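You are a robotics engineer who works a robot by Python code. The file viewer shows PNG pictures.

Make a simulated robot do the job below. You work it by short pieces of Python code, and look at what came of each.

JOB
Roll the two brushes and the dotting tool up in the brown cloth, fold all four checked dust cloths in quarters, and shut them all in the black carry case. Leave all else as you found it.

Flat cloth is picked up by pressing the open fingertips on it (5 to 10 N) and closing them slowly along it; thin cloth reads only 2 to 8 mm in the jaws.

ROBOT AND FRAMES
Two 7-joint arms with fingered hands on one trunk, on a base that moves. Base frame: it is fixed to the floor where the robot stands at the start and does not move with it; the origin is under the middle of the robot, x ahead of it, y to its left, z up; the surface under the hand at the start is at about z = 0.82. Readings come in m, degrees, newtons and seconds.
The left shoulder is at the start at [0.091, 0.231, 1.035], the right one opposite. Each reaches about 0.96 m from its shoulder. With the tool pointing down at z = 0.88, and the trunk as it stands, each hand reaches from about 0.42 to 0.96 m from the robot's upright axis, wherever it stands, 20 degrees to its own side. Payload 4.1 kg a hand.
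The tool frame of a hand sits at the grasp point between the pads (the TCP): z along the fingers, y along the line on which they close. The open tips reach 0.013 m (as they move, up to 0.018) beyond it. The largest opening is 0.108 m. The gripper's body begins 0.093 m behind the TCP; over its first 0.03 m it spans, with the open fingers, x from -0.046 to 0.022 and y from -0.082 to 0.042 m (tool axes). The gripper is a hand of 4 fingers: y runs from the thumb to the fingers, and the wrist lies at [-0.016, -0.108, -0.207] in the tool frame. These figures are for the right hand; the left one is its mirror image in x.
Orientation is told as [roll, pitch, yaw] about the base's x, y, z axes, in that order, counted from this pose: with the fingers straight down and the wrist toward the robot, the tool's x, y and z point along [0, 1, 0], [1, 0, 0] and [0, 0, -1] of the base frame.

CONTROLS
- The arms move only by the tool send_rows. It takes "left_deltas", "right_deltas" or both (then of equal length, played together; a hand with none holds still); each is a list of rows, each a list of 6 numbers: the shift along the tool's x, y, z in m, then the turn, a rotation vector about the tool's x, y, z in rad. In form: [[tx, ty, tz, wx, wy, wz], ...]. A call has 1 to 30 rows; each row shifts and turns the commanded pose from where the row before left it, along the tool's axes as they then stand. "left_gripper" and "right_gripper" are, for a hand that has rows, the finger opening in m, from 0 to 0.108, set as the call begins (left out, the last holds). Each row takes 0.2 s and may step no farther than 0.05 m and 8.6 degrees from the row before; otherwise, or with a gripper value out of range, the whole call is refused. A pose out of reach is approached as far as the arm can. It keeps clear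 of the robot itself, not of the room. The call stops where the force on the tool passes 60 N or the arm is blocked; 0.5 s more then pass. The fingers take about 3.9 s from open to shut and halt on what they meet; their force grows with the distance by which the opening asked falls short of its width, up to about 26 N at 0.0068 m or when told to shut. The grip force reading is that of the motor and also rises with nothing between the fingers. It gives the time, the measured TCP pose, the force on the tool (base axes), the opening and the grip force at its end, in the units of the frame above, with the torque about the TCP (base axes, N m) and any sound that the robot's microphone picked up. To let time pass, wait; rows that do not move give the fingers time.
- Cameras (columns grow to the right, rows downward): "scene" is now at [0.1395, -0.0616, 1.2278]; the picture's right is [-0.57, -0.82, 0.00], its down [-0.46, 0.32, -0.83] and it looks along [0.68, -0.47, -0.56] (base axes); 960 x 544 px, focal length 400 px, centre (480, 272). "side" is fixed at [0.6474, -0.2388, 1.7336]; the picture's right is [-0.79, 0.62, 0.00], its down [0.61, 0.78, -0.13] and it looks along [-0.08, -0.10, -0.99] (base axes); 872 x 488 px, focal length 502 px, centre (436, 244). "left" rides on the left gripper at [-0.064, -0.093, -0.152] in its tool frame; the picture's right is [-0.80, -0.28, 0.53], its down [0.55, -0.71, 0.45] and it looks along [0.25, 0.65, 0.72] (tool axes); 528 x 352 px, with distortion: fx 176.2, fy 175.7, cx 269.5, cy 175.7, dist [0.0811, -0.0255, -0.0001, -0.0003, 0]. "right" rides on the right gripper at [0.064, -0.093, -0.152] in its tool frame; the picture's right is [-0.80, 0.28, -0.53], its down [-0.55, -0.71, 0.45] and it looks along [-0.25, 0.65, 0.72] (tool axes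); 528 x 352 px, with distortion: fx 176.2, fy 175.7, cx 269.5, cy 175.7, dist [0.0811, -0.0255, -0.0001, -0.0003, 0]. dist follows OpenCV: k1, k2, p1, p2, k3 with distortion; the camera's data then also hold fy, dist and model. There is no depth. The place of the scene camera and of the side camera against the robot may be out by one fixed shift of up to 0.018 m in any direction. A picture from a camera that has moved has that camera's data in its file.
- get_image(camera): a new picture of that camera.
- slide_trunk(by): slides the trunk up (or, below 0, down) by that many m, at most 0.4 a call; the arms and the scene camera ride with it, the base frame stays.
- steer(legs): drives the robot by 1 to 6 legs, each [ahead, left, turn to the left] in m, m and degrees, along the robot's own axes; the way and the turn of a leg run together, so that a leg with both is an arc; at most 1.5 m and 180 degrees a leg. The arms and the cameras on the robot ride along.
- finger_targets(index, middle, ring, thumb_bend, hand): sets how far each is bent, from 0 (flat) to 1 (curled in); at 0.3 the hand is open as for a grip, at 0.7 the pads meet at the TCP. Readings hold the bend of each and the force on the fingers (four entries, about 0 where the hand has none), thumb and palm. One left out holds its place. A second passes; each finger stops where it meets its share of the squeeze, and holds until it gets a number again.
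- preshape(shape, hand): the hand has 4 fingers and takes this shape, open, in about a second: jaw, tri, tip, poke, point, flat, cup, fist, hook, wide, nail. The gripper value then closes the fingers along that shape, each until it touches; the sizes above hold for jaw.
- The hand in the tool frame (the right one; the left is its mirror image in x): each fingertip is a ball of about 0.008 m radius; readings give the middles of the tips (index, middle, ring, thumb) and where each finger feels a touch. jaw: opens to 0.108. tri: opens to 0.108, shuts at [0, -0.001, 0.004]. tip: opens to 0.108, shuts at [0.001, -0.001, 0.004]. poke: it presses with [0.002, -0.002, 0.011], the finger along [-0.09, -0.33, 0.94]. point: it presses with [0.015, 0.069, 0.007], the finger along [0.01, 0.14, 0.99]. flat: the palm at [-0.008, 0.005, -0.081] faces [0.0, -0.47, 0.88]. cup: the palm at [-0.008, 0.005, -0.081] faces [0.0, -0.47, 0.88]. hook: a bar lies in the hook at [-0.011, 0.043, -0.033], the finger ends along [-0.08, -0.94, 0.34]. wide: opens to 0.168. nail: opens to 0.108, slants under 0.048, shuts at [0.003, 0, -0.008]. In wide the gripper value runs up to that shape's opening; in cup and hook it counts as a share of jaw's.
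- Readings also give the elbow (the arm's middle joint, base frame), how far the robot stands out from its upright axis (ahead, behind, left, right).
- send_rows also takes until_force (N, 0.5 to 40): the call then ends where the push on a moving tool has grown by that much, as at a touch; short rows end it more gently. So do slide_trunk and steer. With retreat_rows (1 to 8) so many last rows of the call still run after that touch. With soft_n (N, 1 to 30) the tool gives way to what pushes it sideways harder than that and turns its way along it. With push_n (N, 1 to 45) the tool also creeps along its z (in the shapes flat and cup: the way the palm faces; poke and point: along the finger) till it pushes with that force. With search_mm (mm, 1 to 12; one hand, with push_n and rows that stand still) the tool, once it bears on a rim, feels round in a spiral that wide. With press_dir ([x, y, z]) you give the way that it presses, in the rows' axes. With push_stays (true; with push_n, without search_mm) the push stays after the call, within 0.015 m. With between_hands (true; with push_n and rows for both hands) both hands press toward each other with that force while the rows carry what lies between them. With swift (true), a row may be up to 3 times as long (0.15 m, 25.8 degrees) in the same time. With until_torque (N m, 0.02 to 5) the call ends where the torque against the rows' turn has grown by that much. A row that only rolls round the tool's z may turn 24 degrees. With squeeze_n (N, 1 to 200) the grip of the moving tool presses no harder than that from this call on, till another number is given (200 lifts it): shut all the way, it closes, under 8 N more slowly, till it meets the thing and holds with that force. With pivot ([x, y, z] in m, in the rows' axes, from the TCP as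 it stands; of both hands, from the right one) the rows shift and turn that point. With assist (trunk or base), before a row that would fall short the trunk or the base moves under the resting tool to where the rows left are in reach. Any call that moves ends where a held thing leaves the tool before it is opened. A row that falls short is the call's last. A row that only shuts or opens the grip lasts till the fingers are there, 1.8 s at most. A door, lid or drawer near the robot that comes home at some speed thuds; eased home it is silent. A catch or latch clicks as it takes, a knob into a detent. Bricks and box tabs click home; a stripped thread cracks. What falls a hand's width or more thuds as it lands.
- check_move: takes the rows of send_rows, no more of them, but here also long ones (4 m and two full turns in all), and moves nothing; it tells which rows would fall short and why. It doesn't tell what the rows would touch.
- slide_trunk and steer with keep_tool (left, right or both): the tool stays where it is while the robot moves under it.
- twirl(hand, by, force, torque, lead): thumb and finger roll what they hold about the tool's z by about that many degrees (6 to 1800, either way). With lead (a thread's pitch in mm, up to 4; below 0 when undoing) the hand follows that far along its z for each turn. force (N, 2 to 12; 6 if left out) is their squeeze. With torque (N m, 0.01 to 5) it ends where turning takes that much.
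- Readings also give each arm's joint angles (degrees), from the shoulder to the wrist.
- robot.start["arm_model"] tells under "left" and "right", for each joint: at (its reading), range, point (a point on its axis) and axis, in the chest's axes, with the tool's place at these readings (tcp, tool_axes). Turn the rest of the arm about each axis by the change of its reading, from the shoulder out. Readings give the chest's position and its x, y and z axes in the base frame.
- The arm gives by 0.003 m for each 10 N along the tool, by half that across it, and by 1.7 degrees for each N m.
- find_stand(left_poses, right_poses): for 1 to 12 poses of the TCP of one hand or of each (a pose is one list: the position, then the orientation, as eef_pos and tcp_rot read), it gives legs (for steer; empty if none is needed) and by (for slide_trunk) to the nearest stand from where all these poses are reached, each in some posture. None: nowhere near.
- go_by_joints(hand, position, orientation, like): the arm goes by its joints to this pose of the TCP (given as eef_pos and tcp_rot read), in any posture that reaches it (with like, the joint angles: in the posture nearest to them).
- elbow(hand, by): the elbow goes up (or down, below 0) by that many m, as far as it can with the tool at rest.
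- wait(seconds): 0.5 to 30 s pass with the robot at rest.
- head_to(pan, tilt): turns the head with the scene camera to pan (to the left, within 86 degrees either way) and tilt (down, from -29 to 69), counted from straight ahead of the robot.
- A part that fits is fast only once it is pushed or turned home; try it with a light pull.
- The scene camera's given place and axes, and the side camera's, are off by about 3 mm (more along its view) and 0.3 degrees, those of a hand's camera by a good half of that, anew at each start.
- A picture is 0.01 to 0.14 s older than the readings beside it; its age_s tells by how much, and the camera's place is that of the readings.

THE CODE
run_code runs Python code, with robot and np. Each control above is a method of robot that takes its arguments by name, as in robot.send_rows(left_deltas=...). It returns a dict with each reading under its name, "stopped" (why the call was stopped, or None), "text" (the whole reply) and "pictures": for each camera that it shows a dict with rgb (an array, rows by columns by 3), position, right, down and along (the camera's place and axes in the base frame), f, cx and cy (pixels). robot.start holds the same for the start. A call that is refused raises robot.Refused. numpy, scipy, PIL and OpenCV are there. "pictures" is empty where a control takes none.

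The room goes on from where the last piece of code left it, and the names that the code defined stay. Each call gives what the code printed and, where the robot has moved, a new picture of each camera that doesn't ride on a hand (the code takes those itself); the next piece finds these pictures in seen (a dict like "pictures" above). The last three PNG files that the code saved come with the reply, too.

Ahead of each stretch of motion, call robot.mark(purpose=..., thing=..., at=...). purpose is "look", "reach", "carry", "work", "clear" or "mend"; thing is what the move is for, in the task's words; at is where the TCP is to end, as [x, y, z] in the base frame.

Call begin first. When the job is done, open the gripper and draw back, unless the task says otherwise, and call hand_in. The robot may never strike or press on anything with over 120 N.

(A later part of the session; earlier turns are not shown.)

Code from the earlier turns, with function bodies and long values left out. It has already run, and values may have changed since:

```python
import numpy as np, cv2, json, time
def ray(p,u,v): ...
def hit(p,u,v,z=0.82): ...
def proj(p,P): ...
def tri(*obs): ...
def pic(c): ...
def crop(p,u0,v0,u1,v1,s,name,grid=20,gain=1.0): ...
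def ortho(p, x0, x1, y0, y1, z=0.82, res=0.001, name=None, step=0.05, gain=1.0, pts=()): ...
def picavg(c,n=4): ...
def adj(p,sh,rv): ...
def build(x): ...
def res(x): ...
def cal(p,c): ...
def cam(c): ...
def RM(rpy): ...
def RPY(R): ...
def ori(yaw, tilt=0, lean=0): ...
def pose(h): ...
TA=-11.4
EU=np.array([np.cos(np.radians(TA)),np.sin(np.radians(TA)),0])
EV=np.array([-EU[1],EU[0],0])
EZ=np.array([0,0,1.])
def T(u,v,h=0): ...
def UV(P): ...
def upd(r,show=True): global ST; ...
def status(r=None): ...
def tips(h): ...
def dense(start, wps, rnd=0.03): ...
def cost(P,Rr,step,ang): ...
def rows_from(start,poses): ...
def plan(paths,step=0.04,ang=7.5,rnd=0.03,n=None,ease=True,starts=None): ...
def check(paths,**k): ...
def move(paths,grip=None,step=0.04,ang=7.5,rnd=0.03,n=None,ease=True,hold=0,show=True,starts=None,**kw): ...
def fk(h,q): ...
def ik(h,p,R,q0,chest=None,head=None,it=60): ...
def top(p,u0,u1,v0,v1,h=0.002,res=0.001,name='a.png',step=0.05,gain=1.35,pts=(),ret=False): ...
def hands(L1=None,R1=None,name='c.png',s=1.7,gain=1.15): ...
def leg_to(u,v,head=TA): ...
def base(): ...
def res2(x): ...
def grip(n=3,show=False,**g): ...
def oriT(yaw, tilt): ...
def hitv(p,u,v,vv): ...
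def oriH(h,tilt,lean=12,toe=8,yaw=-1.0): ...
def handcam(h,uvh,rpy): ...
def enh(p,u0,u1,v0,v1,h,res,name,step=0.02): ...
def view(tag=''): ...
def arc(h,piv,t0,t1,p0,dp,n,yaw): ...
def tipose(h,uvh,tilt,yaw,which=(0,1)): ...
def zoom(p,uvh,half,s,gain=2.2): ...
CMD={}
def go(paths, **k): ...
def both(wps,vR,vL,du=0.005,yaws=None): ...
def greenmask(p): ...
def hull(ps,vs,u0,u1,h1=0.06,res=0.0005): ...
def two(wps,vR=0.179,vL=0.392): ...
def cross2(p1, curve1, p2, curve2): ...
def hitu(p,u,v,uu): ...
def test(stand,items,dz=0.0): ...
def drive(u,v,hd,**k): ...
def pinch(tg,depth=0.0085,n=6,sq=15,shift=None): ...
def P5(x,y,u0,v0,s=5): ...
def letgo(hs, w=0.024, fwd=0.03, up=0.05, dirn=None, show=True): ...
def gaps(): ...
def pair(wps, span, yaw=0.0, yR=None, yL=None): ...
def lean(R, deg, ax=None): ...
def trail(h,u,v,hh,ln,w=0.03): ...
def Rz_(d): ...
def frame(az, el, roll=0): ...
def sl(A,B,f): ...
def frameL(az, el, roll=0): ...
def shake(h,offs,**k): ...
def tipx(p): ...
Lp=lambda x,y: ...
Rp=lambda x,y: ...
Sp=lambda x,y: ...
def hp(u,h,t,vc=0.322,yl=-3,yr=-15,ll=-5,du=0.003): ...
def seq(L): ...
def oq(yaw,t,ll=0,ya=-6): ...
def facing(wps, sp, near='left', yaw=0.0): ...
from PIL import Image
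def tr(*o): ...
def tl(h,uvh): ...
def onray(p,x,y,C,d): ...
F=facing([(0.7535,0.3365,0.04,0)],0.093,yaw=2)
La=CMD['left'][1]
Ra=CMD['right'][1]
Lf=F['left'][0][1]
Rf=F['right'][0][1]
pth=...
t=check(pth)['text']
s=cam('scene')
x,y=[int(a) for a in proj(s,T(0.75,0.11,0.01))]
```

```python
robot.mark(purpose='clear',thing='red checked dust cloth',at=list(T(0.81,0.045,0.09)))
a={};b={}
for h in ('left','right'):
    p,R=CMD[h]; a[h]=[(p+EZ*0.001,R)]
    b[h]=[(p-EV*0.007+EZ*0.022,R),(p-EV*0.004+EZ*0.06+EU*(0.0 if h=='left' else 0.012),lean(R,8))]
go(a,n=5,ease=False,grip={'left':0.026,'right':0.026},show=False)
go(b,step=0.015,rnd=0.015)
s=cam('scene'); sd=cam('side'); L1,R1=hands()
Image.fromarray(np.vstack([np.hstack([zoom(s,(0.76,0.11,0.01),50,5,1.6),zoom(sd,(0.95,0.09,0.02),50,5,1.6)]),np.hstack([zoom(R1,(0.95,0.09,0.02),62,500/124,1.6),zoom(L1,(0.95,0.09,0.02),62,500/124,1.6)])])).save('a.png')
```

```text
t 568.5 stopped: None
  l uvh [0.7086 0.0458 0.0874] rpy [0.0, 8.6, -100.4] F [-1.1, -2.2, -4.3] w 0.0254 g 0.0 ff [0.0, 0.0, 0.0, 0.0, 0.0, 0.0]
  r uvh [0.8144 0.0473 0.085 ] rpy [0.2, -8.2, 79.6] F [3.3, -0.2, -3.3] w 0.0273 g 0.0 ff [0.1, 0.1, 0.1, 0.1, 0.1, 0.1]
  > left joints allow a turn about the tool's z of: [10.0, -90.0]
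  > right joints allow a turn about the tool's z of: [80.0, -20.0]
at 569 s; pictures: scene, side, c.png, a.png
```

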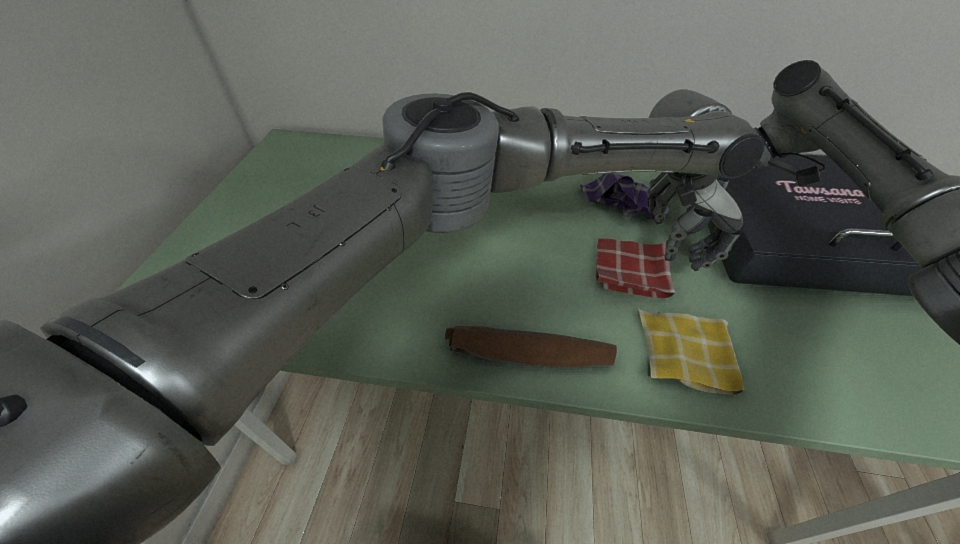

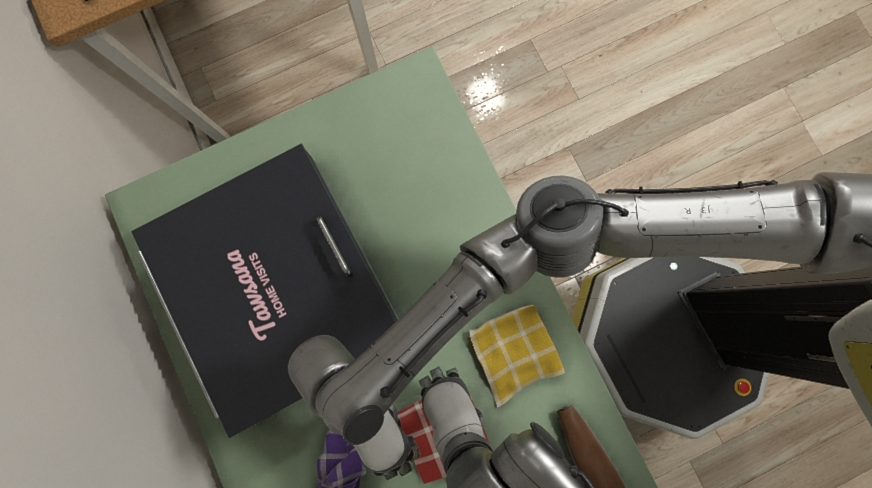

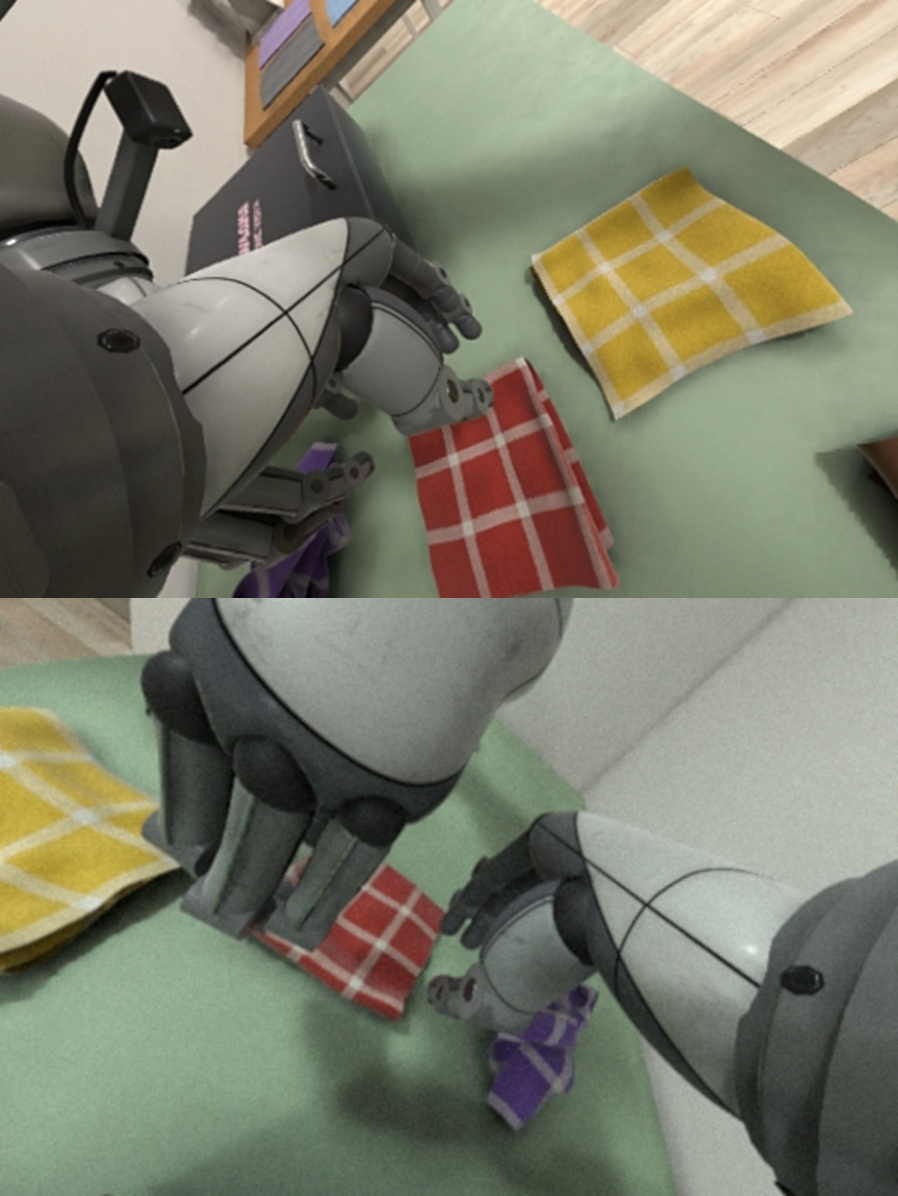

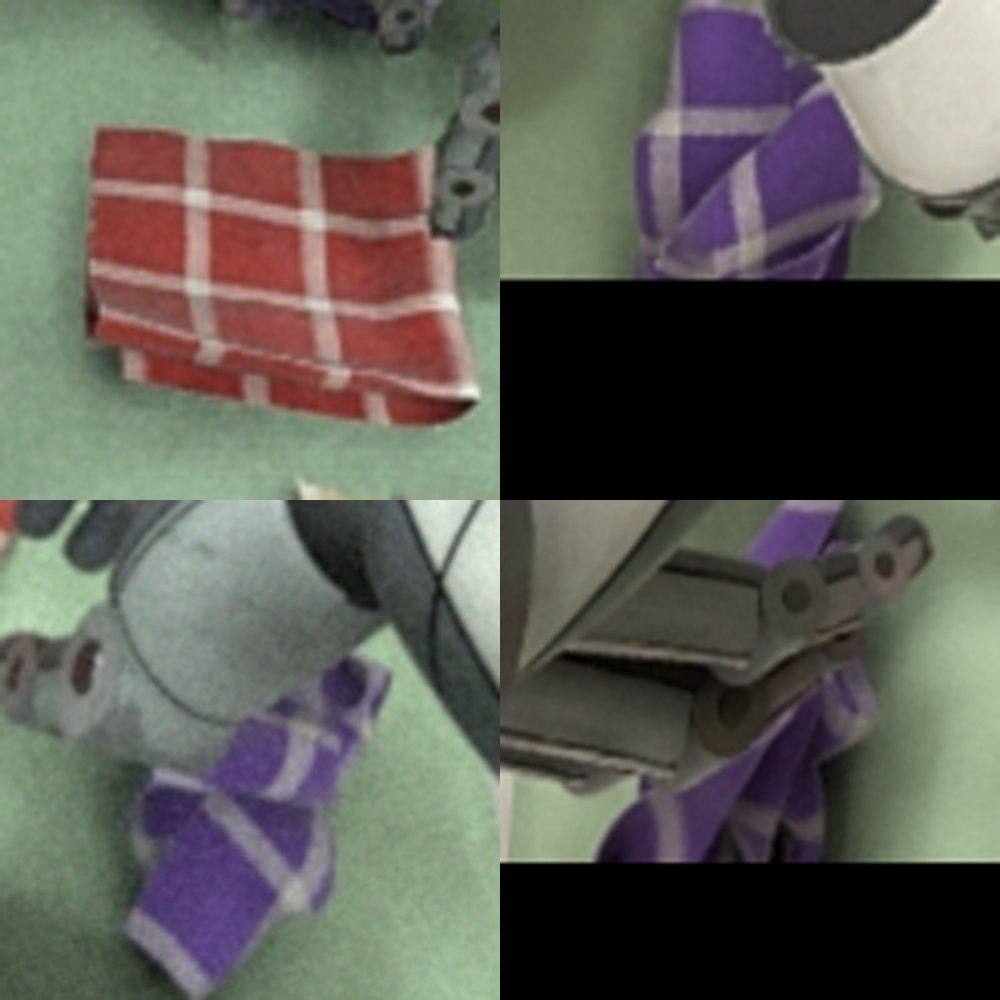

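```python
La=CMD['left'][1]; Ra=CMD['right'][1]; Lb=frameL(-70,-35); Rb=ori(TA+0,-8)
pth={'left':[(T(0.715,0.17,0.115),sl(La,Lb,0.2)),(T(0.75,0.28,0.14),sl(La,Lb,0.6)),(T(0.80,0.31,0.15),Lb)],
     'right':[(T(0.825,0.04,0.105),sl(Ra,Rb,0.15)),(T(0.85,0.02,0.11),sl(Ra,Rb,0.55)),(T(0.885,0.0,0.095),Rb)]}
t=check(pth)['text']; print(t[:300].split('\n')[0])
test((0.069,0.3,0.3),[('left',(0.80,0.31,0.15),Lb),('right',(0.885,0,0.095),Rb),('right',(0.96,0.0,0.01),ori(TA,-10)),('right',(0.95,0.17,0.01),ori(TA,-10))])
robot.mark(purpose='reach',thing='purple checked dust cloth',at=list(T(0.885,0.0,0.095)))
if 'every row' in t: go(pth,grip={'left':0.045,'right':0.032},rnd=0.05)
s=cam('scene'); sd=cam('side'); L1,R1=hands()
Image.fromarray(np.vstack([np.hstack([zoom(s,(0.95,0.09,0.02),50,6,1.9),zoom(sd,(0.95,0.05,0.02),50,6,1.8)]),np.hstack([zoom(R1,(0.95,0.09,0.02),75,4,1.7),zoom(L1,(0.95,0.09,0.02),50,6,1.7)])])).save('a.png')
```

```text
18 rows: every row is in reach
left fingertips at the last pose, as now bent (base frame): [[0.868, 0.14, 0.973], [0.866, 0.152, 0.958], [0.865, 0.165, 0.946], [0.825, 0.141, 0.966]]
right fingertips at the last pose, as now bent (base frame): [[0.891, -0.171, 0.915], [0.887, -0.189, 0.915], [0.883, -0.205, 0.919], [0.848, -0.172, 0.91]]
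every row is in reach
   l (0.8, 0.31, 0.15) [36, 20, -34, 104, 15, -61, 94] err 0.000 margin 39 elbow [0.4  0.63 0.1 ]
   r (0.885, 0, 0.095) [54, 51, -55, 86, 39, -56, 52] err 0.000 margin 58 elbow [ 0.44 -0.17  0.27]
   r (0.96, 0.0, 0.01) [55, 34, -52, 54, 37, -41, 39] err 0.000 margin 52 elbow [ 0.48 -0.08  0.22]
   r (0.95, 0.17, 0.01) [58, 22, -54, 56, 23, -50, 54] err 0.000 margin 44 elbow [0.5  0.01 0.21]
t 573.3 stopped: None
  l uvh [0.7973 0.3098 0.1526] rpy [-54.7, -0.4, 8.5] F [1.2, 3.7, -0.4] w 0.0428 g 0.1 ff [0.1, 0.0, 0.1, 0.0, 0.0, 0.1]
  r uvh [0.8845 0.0005 0.0934] rpy [0.2, -7.8, -11.4] F [-1.5, 0.4, -1.8] w 0.0325 g 0.1 ff [0.0, 0.0, 0.1, 0.1, 0.0, 0.0]
  > left joints allow a turn about the tool's z of: [360.0, -110.0]
  > right joints allow a turn about the tool's z of: [110.0, -80.0]
at 573 s; pictures: scene, side, c.png, a.png
```

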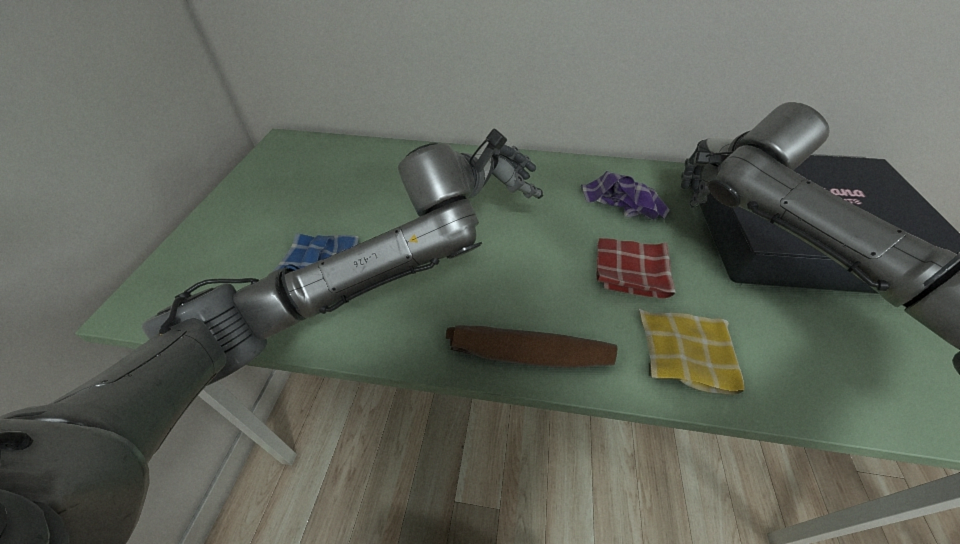

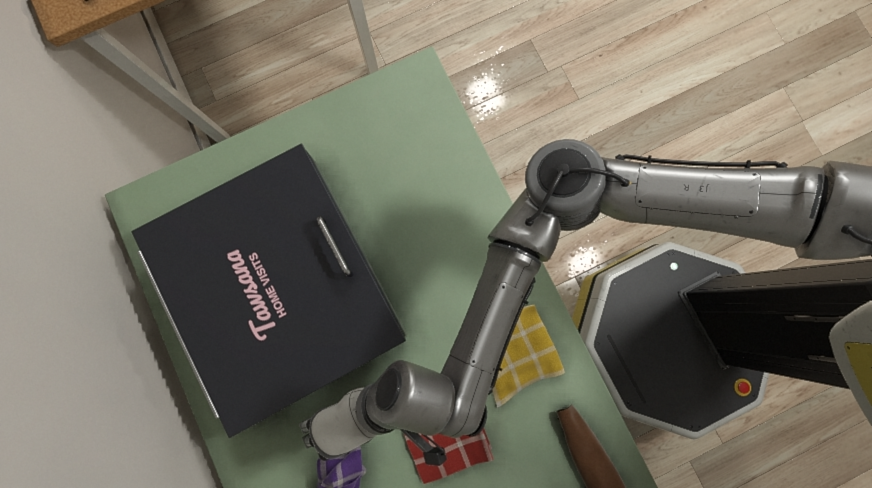

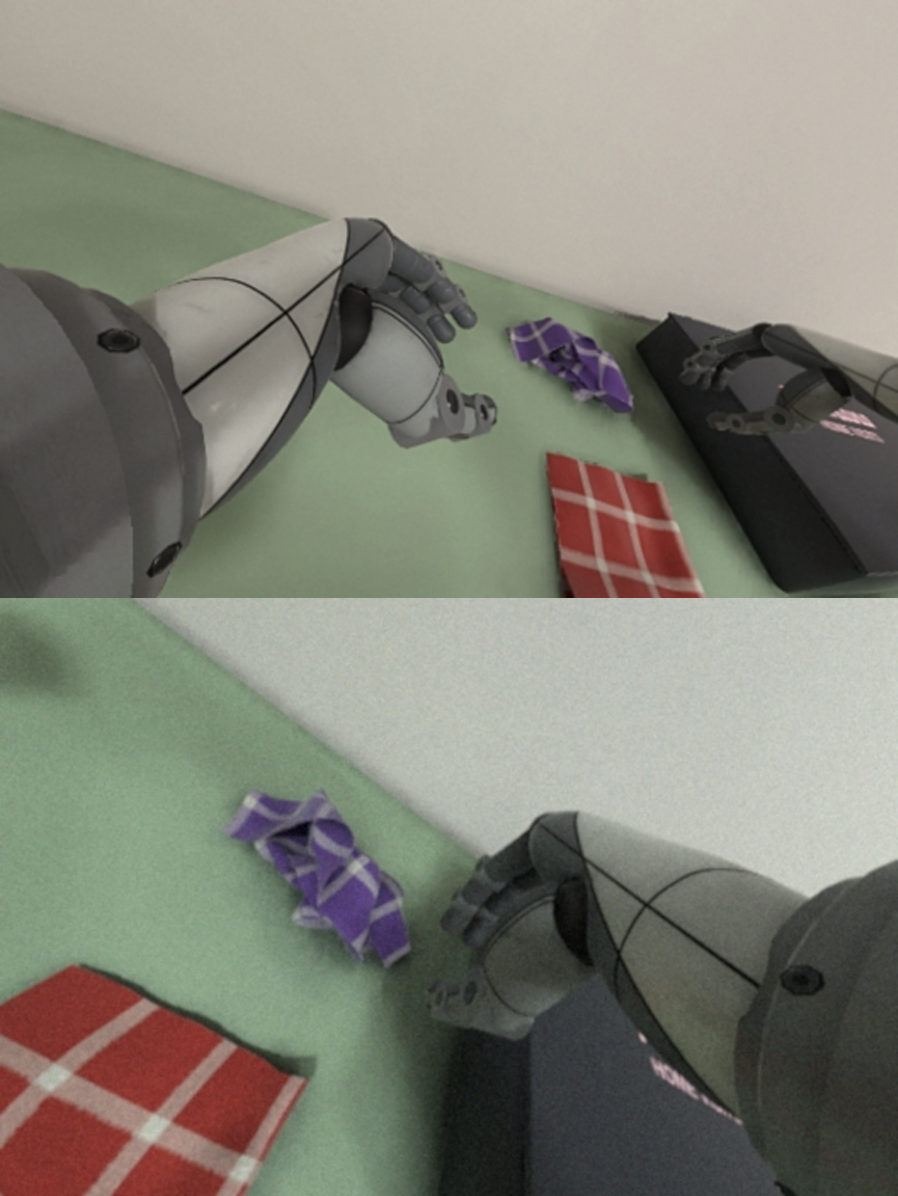

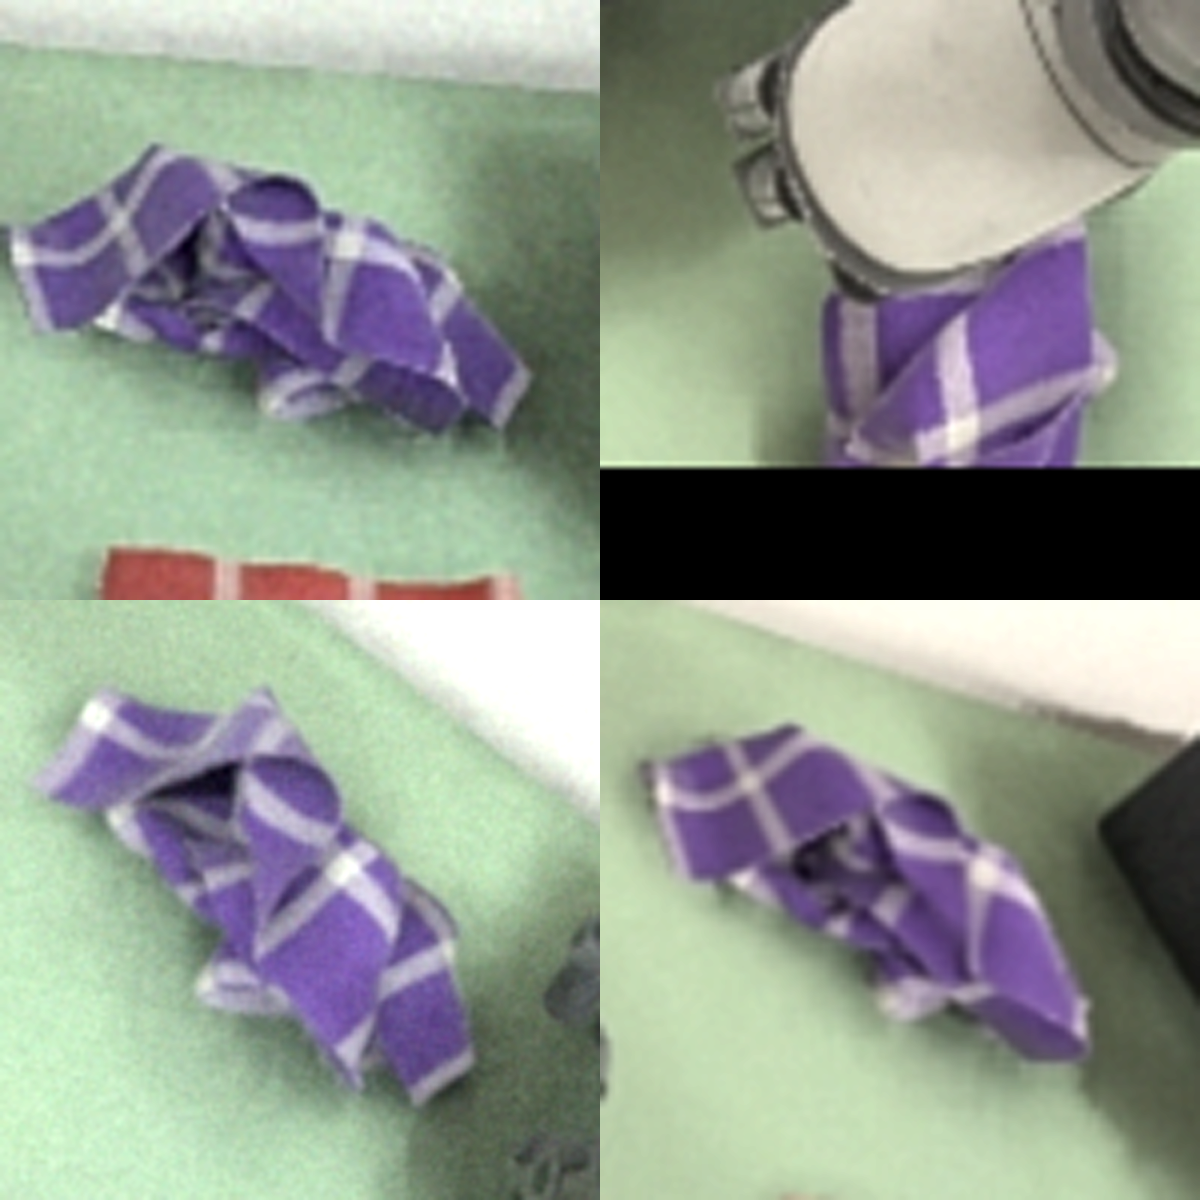

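```python
crop(R1,125,105,255,225,8,'a.png',grid=10,gain=1.6)
crop(L1,290,180,380,250,11,'b.png',grid=10,gain=1.6)
crop(s,576,165,676,228,10,'c.png',grid=10,gain=1.9)
```

```text
at 573 s; pictures: a.png, b.png, c.png
```

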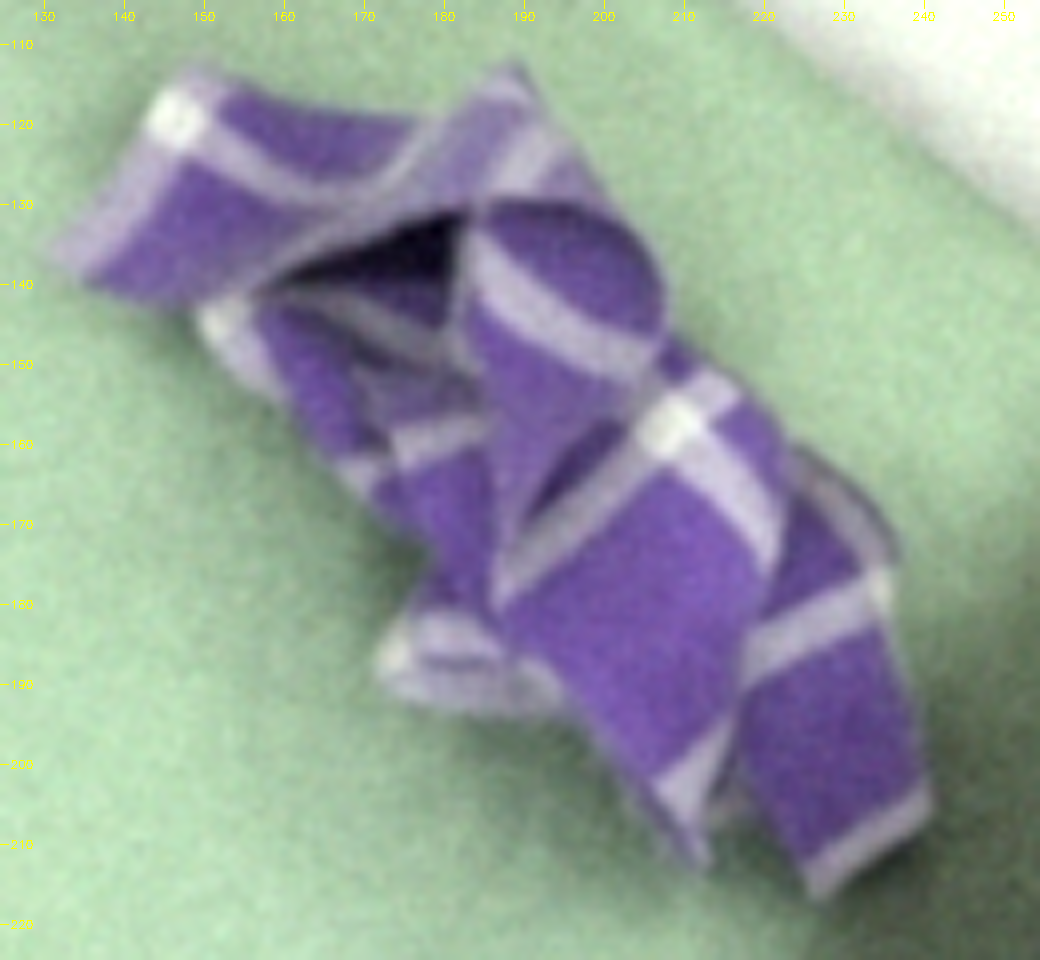

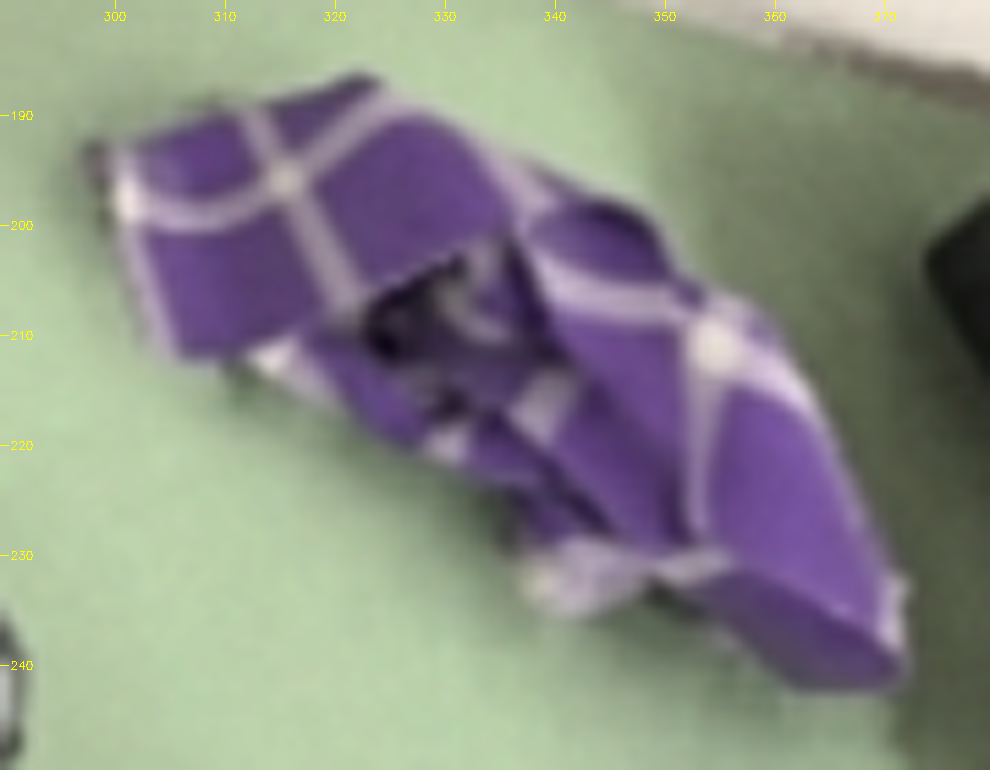

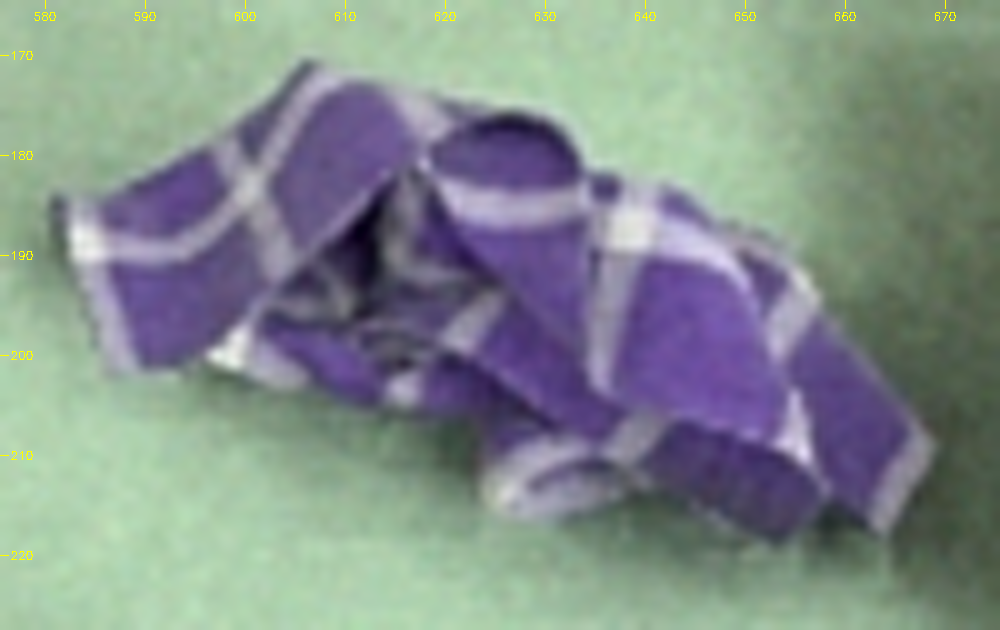

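```python
print('L corner'); tr((R1,130.5,136),(L1,304,212),(s,586.5,202))
print('L S1'); tr((R1,146.5,119),(L1,301,197.5),(s,584,188.5))
print('L N1'); tr((R1,155,141.5),(L1,321.5,208),(s,603.5,191.5))
print('L X'); tr((R1,172,128),(L1,315.5,195.5),(s,600,183))
print('L N2'); tr((R1,184,131),(L1,337,199),(s,618,179))
print('R corner'); tr((R1,227,217),(s,663.5,218.5))
print('R S end'); tr((R1,241,204),(s,669,209))
print('R X'); tr((R1,234,178),(s,655.5,193.5))
print('R N1'); tr((R1,217.5,188),(s,653,199.5))
test((0.069,0.3,0.3),[('left',(0.94,0.16,0.01),ori(TA-20,-20)),('left',(0.94,0.16,0.01),ori(TA-30,-35)),('right',(0.94,0.16,0.01),ori(TA+20,-5)),('right',(0.94,0.16,0.01),ori(TA+60,-5)),('right',(0.94,0.16,0.01),ori(TA-30,-5))])
```

```text
L corner
[0.946 0.18  0.002] [0.0025 0.0022 0.0032]
L S1
[0.983 0.186 0.009] [0.001  0.0015 0.0021]
L N1
[0.944 0.15  0.03 ] [0.0041 0.0016 0.0033]
L X
[0.987 0.153 0.023] [0.003  0.0025 0.0022]
L N2
[0.955 0.126 0.06 ] [0.0017 0.0016 0.0016]
R corner
[ 0.917  0.017 -0.005] [0.0013 0.0013]
R S end
[0.944 0.005 0.002] [0.0007 0.0007]
R X
[0.961 0.039 0.027] [0. 0.]
R N1
[0.919 0.054 0.041] [0.0011 0.0011]
   l (0.94, 0.16, 0.01) [75, -6, -95, 21, 39, -20, 69] err 0.000 margin 17 elbow [0.49 0.4  0.25]
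   l (0.94, 0.16, 0.01) [60, -11, -27, 22, -14, -5, 40] err 0.000 margin 12 elbow [0.46 0.4  0.19]
   r (0.94, 0.16, 0.01) [62, 27, -58, 56, 50, -44, 24] err 0.000 margin 50 elbow [ 0.51 -0.02  0.24]
   r (0.94, 0.16, 0.01) [69, 21, -43, 31, 90, -58, -54] err 0.024 margin 28 elbow [0.54 0.08 0.3 ]
   r (0.94, 0.16, 0.01) [65, 15, -60, 45, 22, -69, 80] err 0.000 margin 38 elbow [0.52 0.06 0.23]
at 573 s; pictures: none, as the robot has not moved
```

```python
Rp=ori(TA+9,-4)
La=CMD['left'][1]; Lb=frameL(-88,-5)
pth={'right':[(T(0.93,0.08,0.115),ori(TA+5,-6)),(T(0.968,0.16,0.09),Rp),(T(0.974,0.168,0.055),Rp)],
     'left':[(T(0.79,0.37,0.158),sl(La,Lb,0.4)),(T(0.78,0.41,0.165),sl(La,Lb,0.8)),(T(0.775,0.43,0.17),Lb)]}
t=check(pth)['text']; print(t[:300].split('\n')[0])
t2=check({'right':pth['right']+[(T(0.974,0.168,0.009),Rp)]})['text']; print(t2[:300].split('\n')[0])
robot.mark(purpose='reach',thing='purple checked dust cloth',at=list(T(0.974,0.168,0.009)))
if 'every row' in t and 'every row' in t2:
    go(pth,grip={'right':0.036},step=0.03,rnd=0.04,show=False)
    pinch({'right':(0.974,0.168,Rp)},depth=0.0085,n=8)
s=cam('scene'); L1,R1=hands()
Image.fromarray(np.hstack([zoom(s,(0.96,0.15,0.02),50,5,1.9),zoom(R1,(0.96,0.15,0.02),62,500/124,1.7),zoom(L1,(0.96,0.15,0.02),50,5,1.7)])).save('a.png')
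```

```text
7 rows: every row is in reach
left fingertips at the last pose, as now bent (base frame): [[0.874, 0.259, 0.999], [0.874, 0.261, 0.98], [0.875, 0.267, 0.962], [0.814, 0.271, 0.987]]
right fingertips at the last pose, as now bent (base frame): [[1.012, -0.021, 0.873], [1.012, -0.039, 0.873], [1.011, -0.056, 0.877], [0.964, -0.029, 0.871]]
every row is in reach
8 rows: every row is in reach
right fingertips at the last pose, as now bent (base frame): [[1.013, -0.021, 0.827], [1.012, -0.039, 0.827], [1.011, -0.056, 0.831], [0.964, -0.029, 0.825]]
every row is in reach
t 578.6 stopped: None
  l uvh [0.7715 0.4302 0.1736] rpy [-84.9, -0.3, -9.5] F [3.7, 3.4, -2.2] w 0.0428 g 0.0 ff [0.1, 0.0, 0.0, 0.0, 0.0, 0.1]
  r uvh [0.9737 0.1684 0.0138] rpy [-0.1, -3.7, -2.2] F [0.3, 0.1, 9.8] w 0.0366 g 0.1 ff [0.0, 0.0, 0.1, 0.1, 10.1, 0.0]
  > right joints allow a turn about the tool's z of: [30.0, -10.0]
t 582.7 stopped: None
  l uvh [0.7713 0.4301 0.1739] rpy [-84.9, -0.3, -9.5] F [2.9, 3.8, -1.6] w 0.0428 g 0.1 ff [0.1, 0.0, 0.1, 0.0, 0.1, 0.1]
  r uvh [0.9736 0.1689 0.015 ] rpy [-0.1, -3.6, -2.2] F [-4.1, 0.1, 12.3] w 0.0 g 14.9 ff [0.0, 0.0, 0.0, 0.0, 6.3, 0.1]
  > right joints allow a turn about the tool's z of: [30.0, -10.0]
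  gap right 0.0148
at 583 s; pictures: scene, side, c.png, a.png
```

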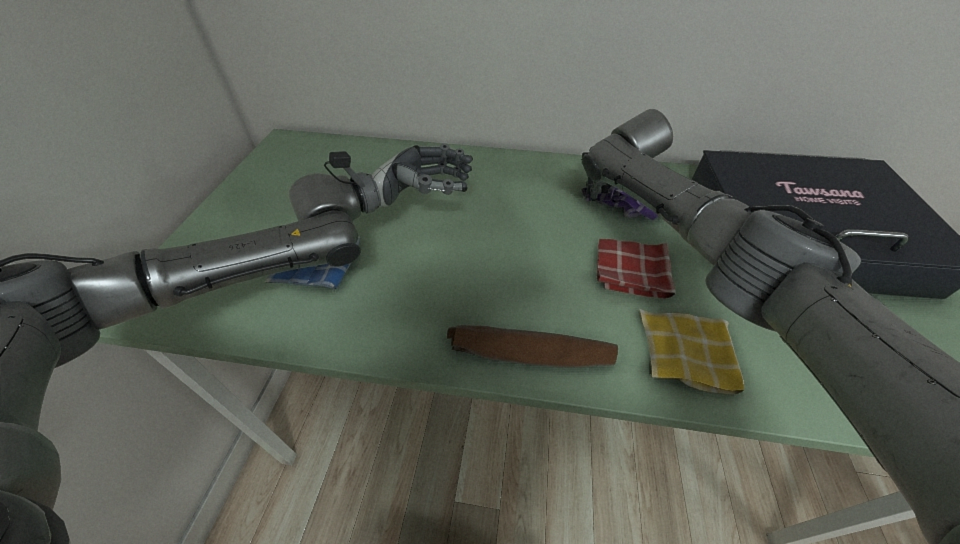

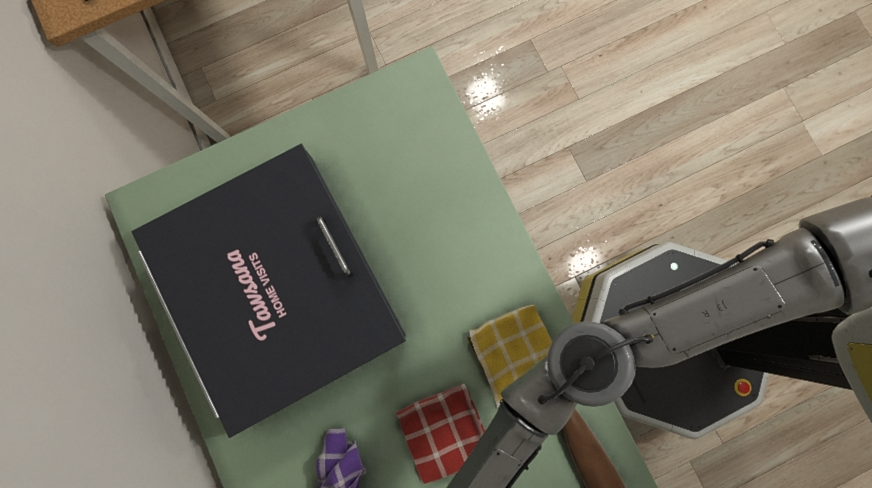

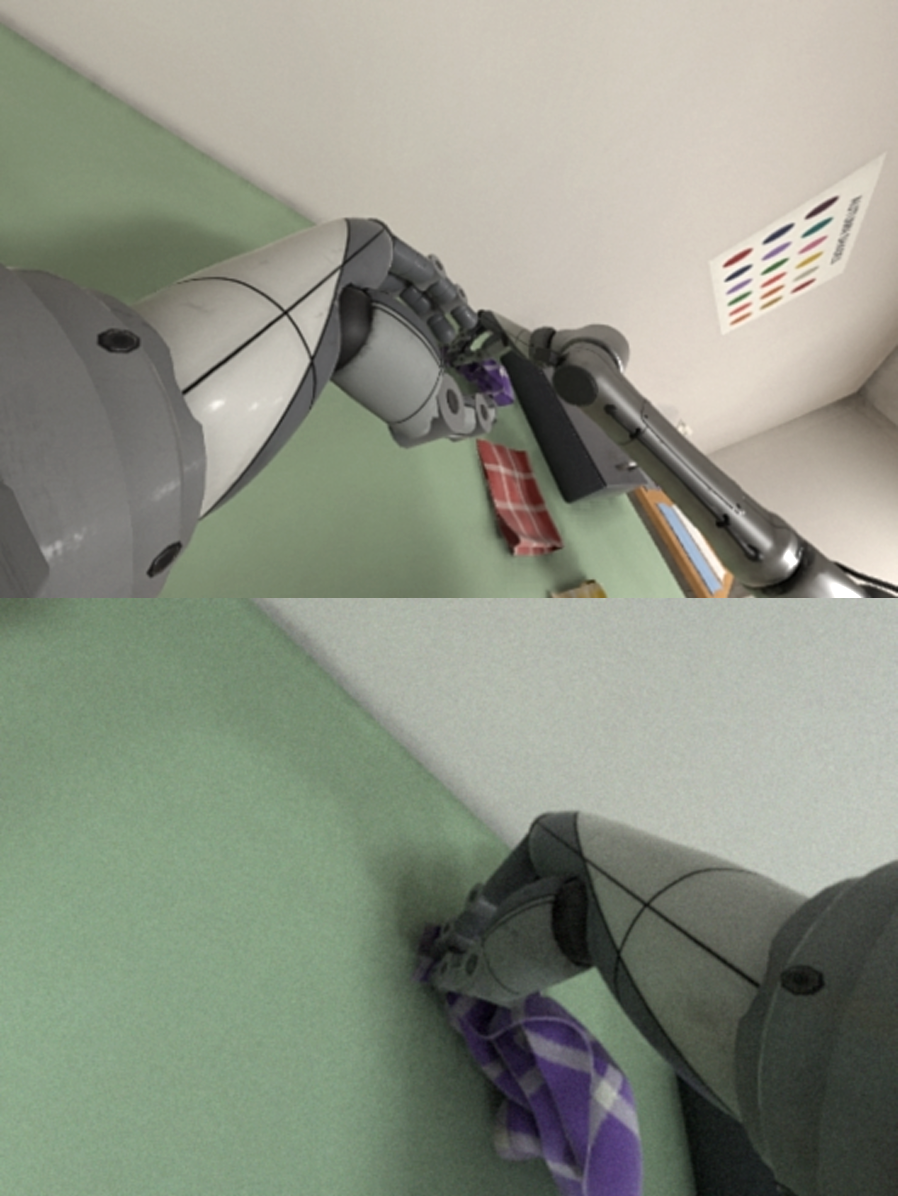

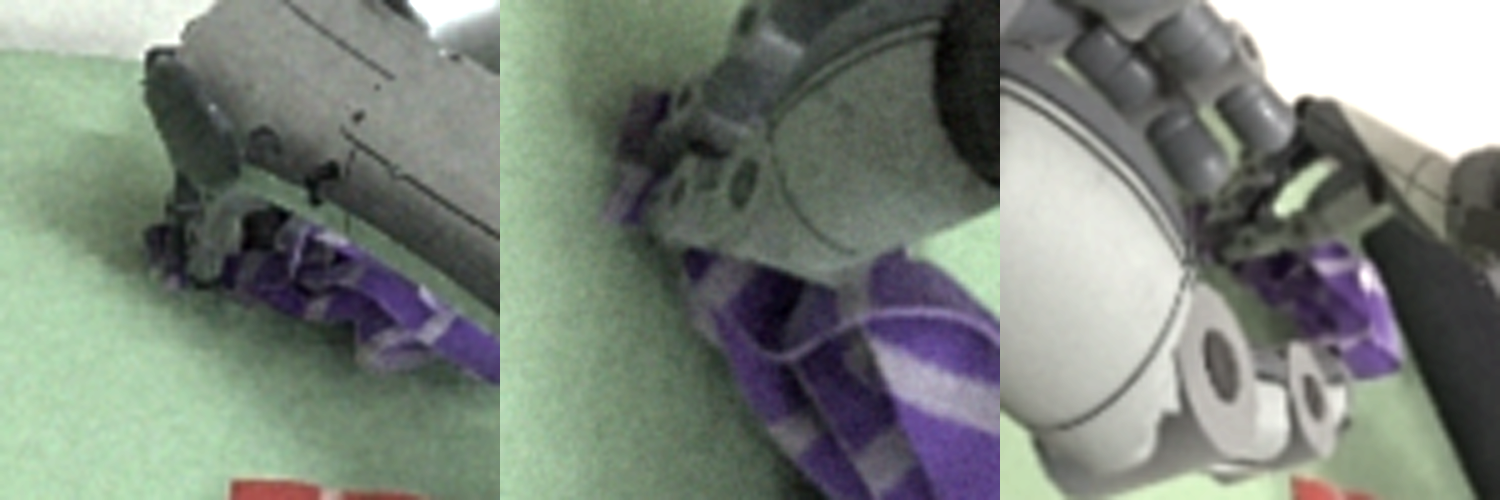

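```python
pth={'right':[(T(0.96,0.175,0.12),ori(TA+9,-8)),(T(0.925,0.21,0.28),ori(TA+8,-16)),(T(0.865,0.25,0.41),ori(TA+6,-22)),(T(0.79,0.275,0.485),ori(TA+5,-24))]}
t=check(pth)['text']; print(t[:300].split('\n')[0])
robot.mark(purpose='work',thing='purple checked dust cloth',at=list(T(0.79,0.275,0.485)))
if 'every row' in t:
    go(pth,step=0.028,rnd=0.07); gaps()
    upd(robot.wait(seconds=2.0),show=False)
s=cam('scene'); L1,R1=hands()
x,y=[int(a) for a in proj(s,T(0.79,0.275,0.28))]
crop(s,x-80,max(0,y-110),x+80,y+110,5,'a.png',gain=1.9)
```

```text
15 rows: every row is in reach
right fingertips at the last pose, as now bent (base frame): [[0.829, 0.12, 1.294], [0.828, 0.104, 1.293], [0.822, 0.086, 1.297], [0.816, 0.114, 1.287]]
every row is in reach
t 588.2 stopped: None
  l uvh [0.7724 0.4301 0.173 ] rpy [-84.9, -0.2, -9.5] F [2.7, 3.2, -1.0] w 0.0428 g 0.0 ff [0.0, 0.1, 0.0, 0.0, 0.0, 0.0]
  r uvh [0.7894 0.2758 0.4841] rpy [0.1, -23.8, -6.5] F [-1.6, 0.1, -1.9] w 0.0 g 15.5 ff [0.1, 0.0, 0.0, 0.0, 0.0, 0.0]
  > right joints allow a turn about the tool's z of: [130.0, -140.0]
gaps {'left': (0.0607, 0.0), 'right': (0.0154, 15.5)}
at 591 s; pictures: scene, side, c.png, a.png
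```

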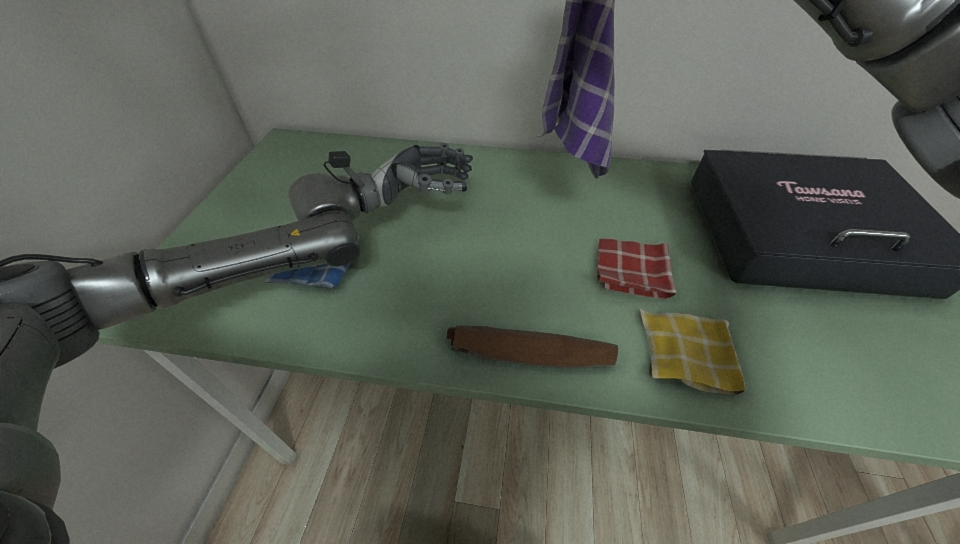

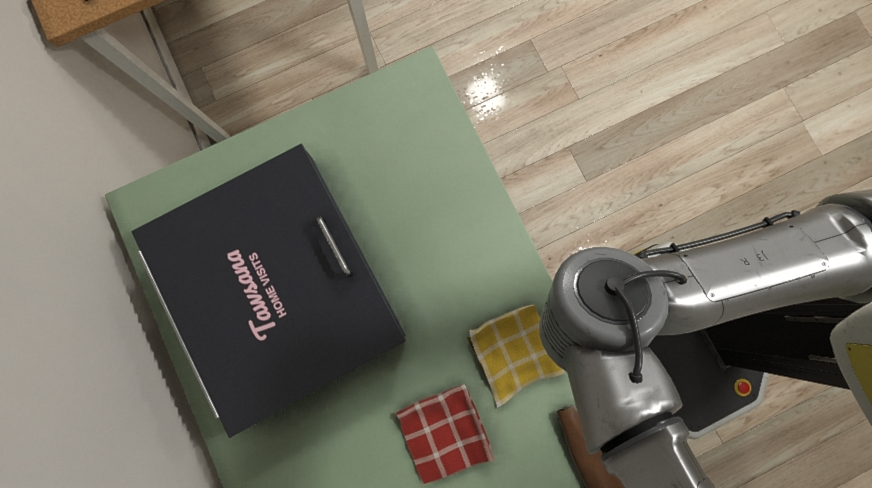

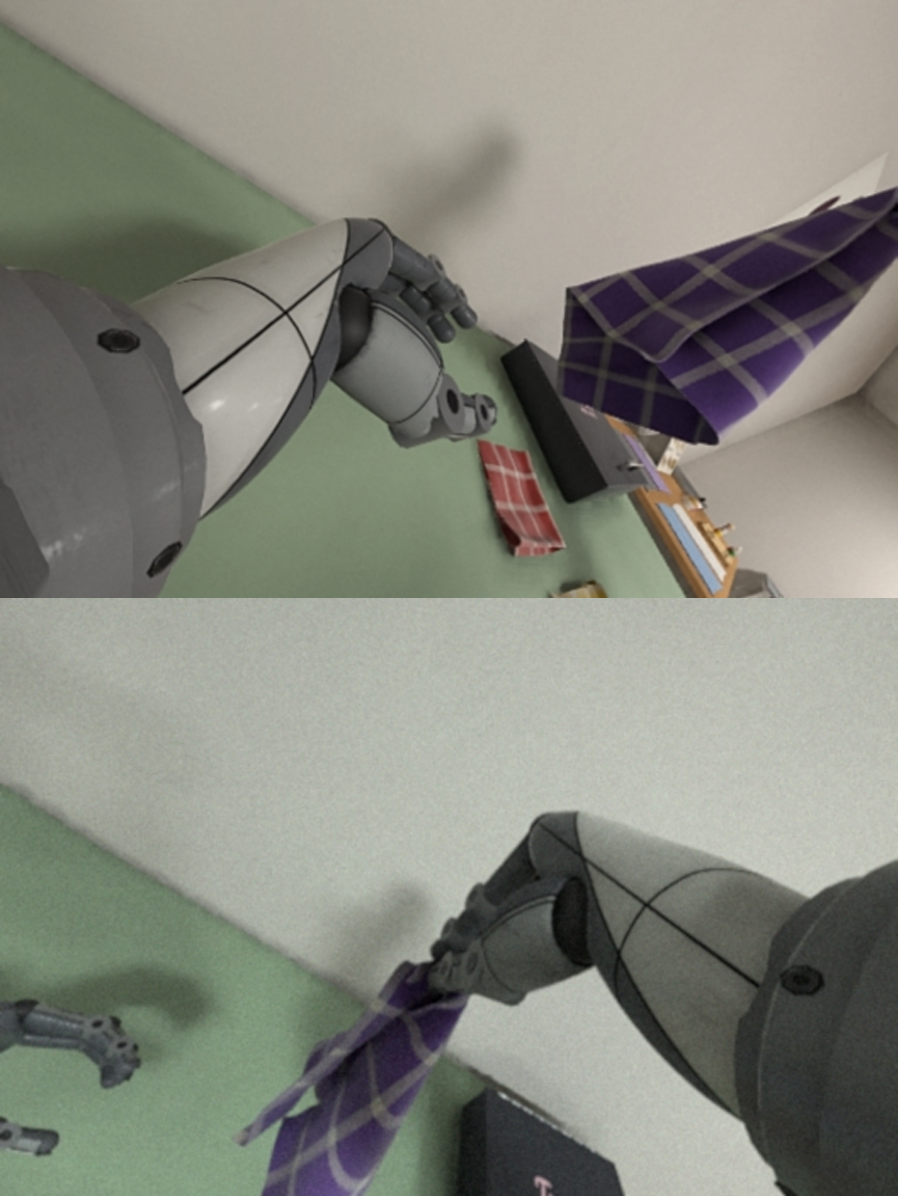

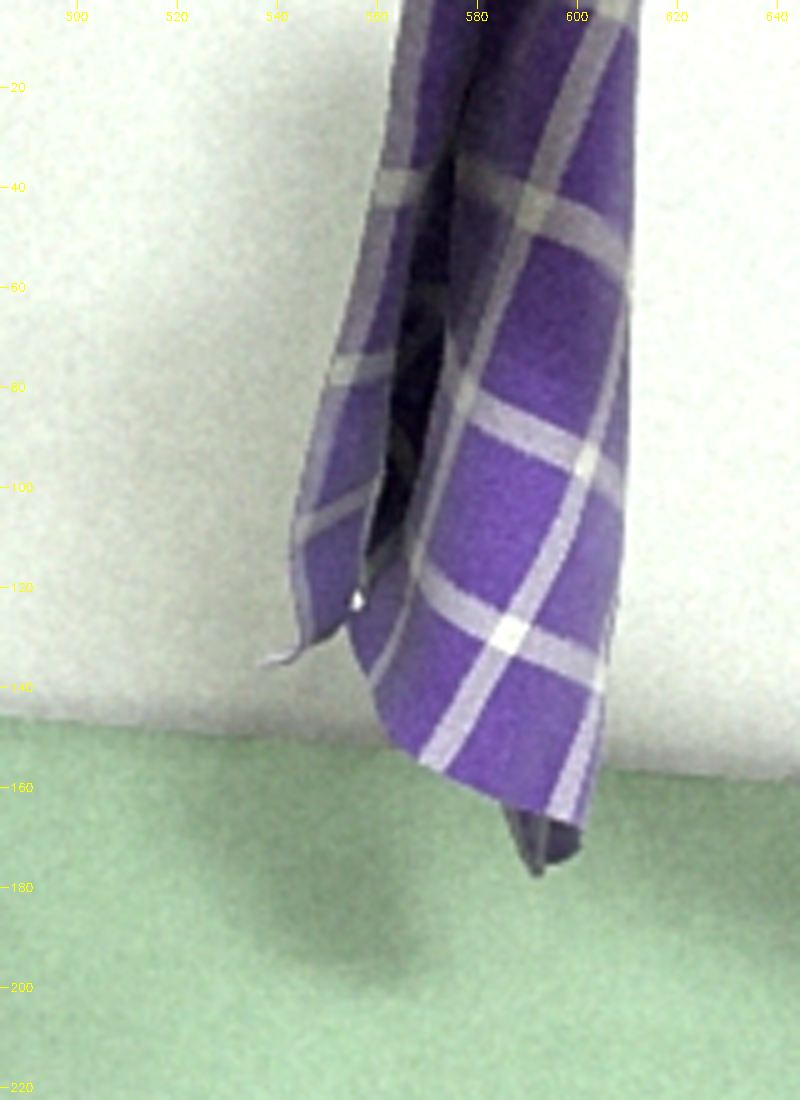

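```python
s=cam('scene'); L1=cam('left'); R1=cam('right')
crop(L1,320,140,470,275,7,'a.png',grid=10,gain=1.9)
crop(s,525,60,625,185,8,'b.png',grid=10,gain=1.9)
crop(R1,125,205,290,352,6,'c.png',grid=10,gain=1.7)
```

```text
at 591 s; pictures: a.png, b.png, c.png
```

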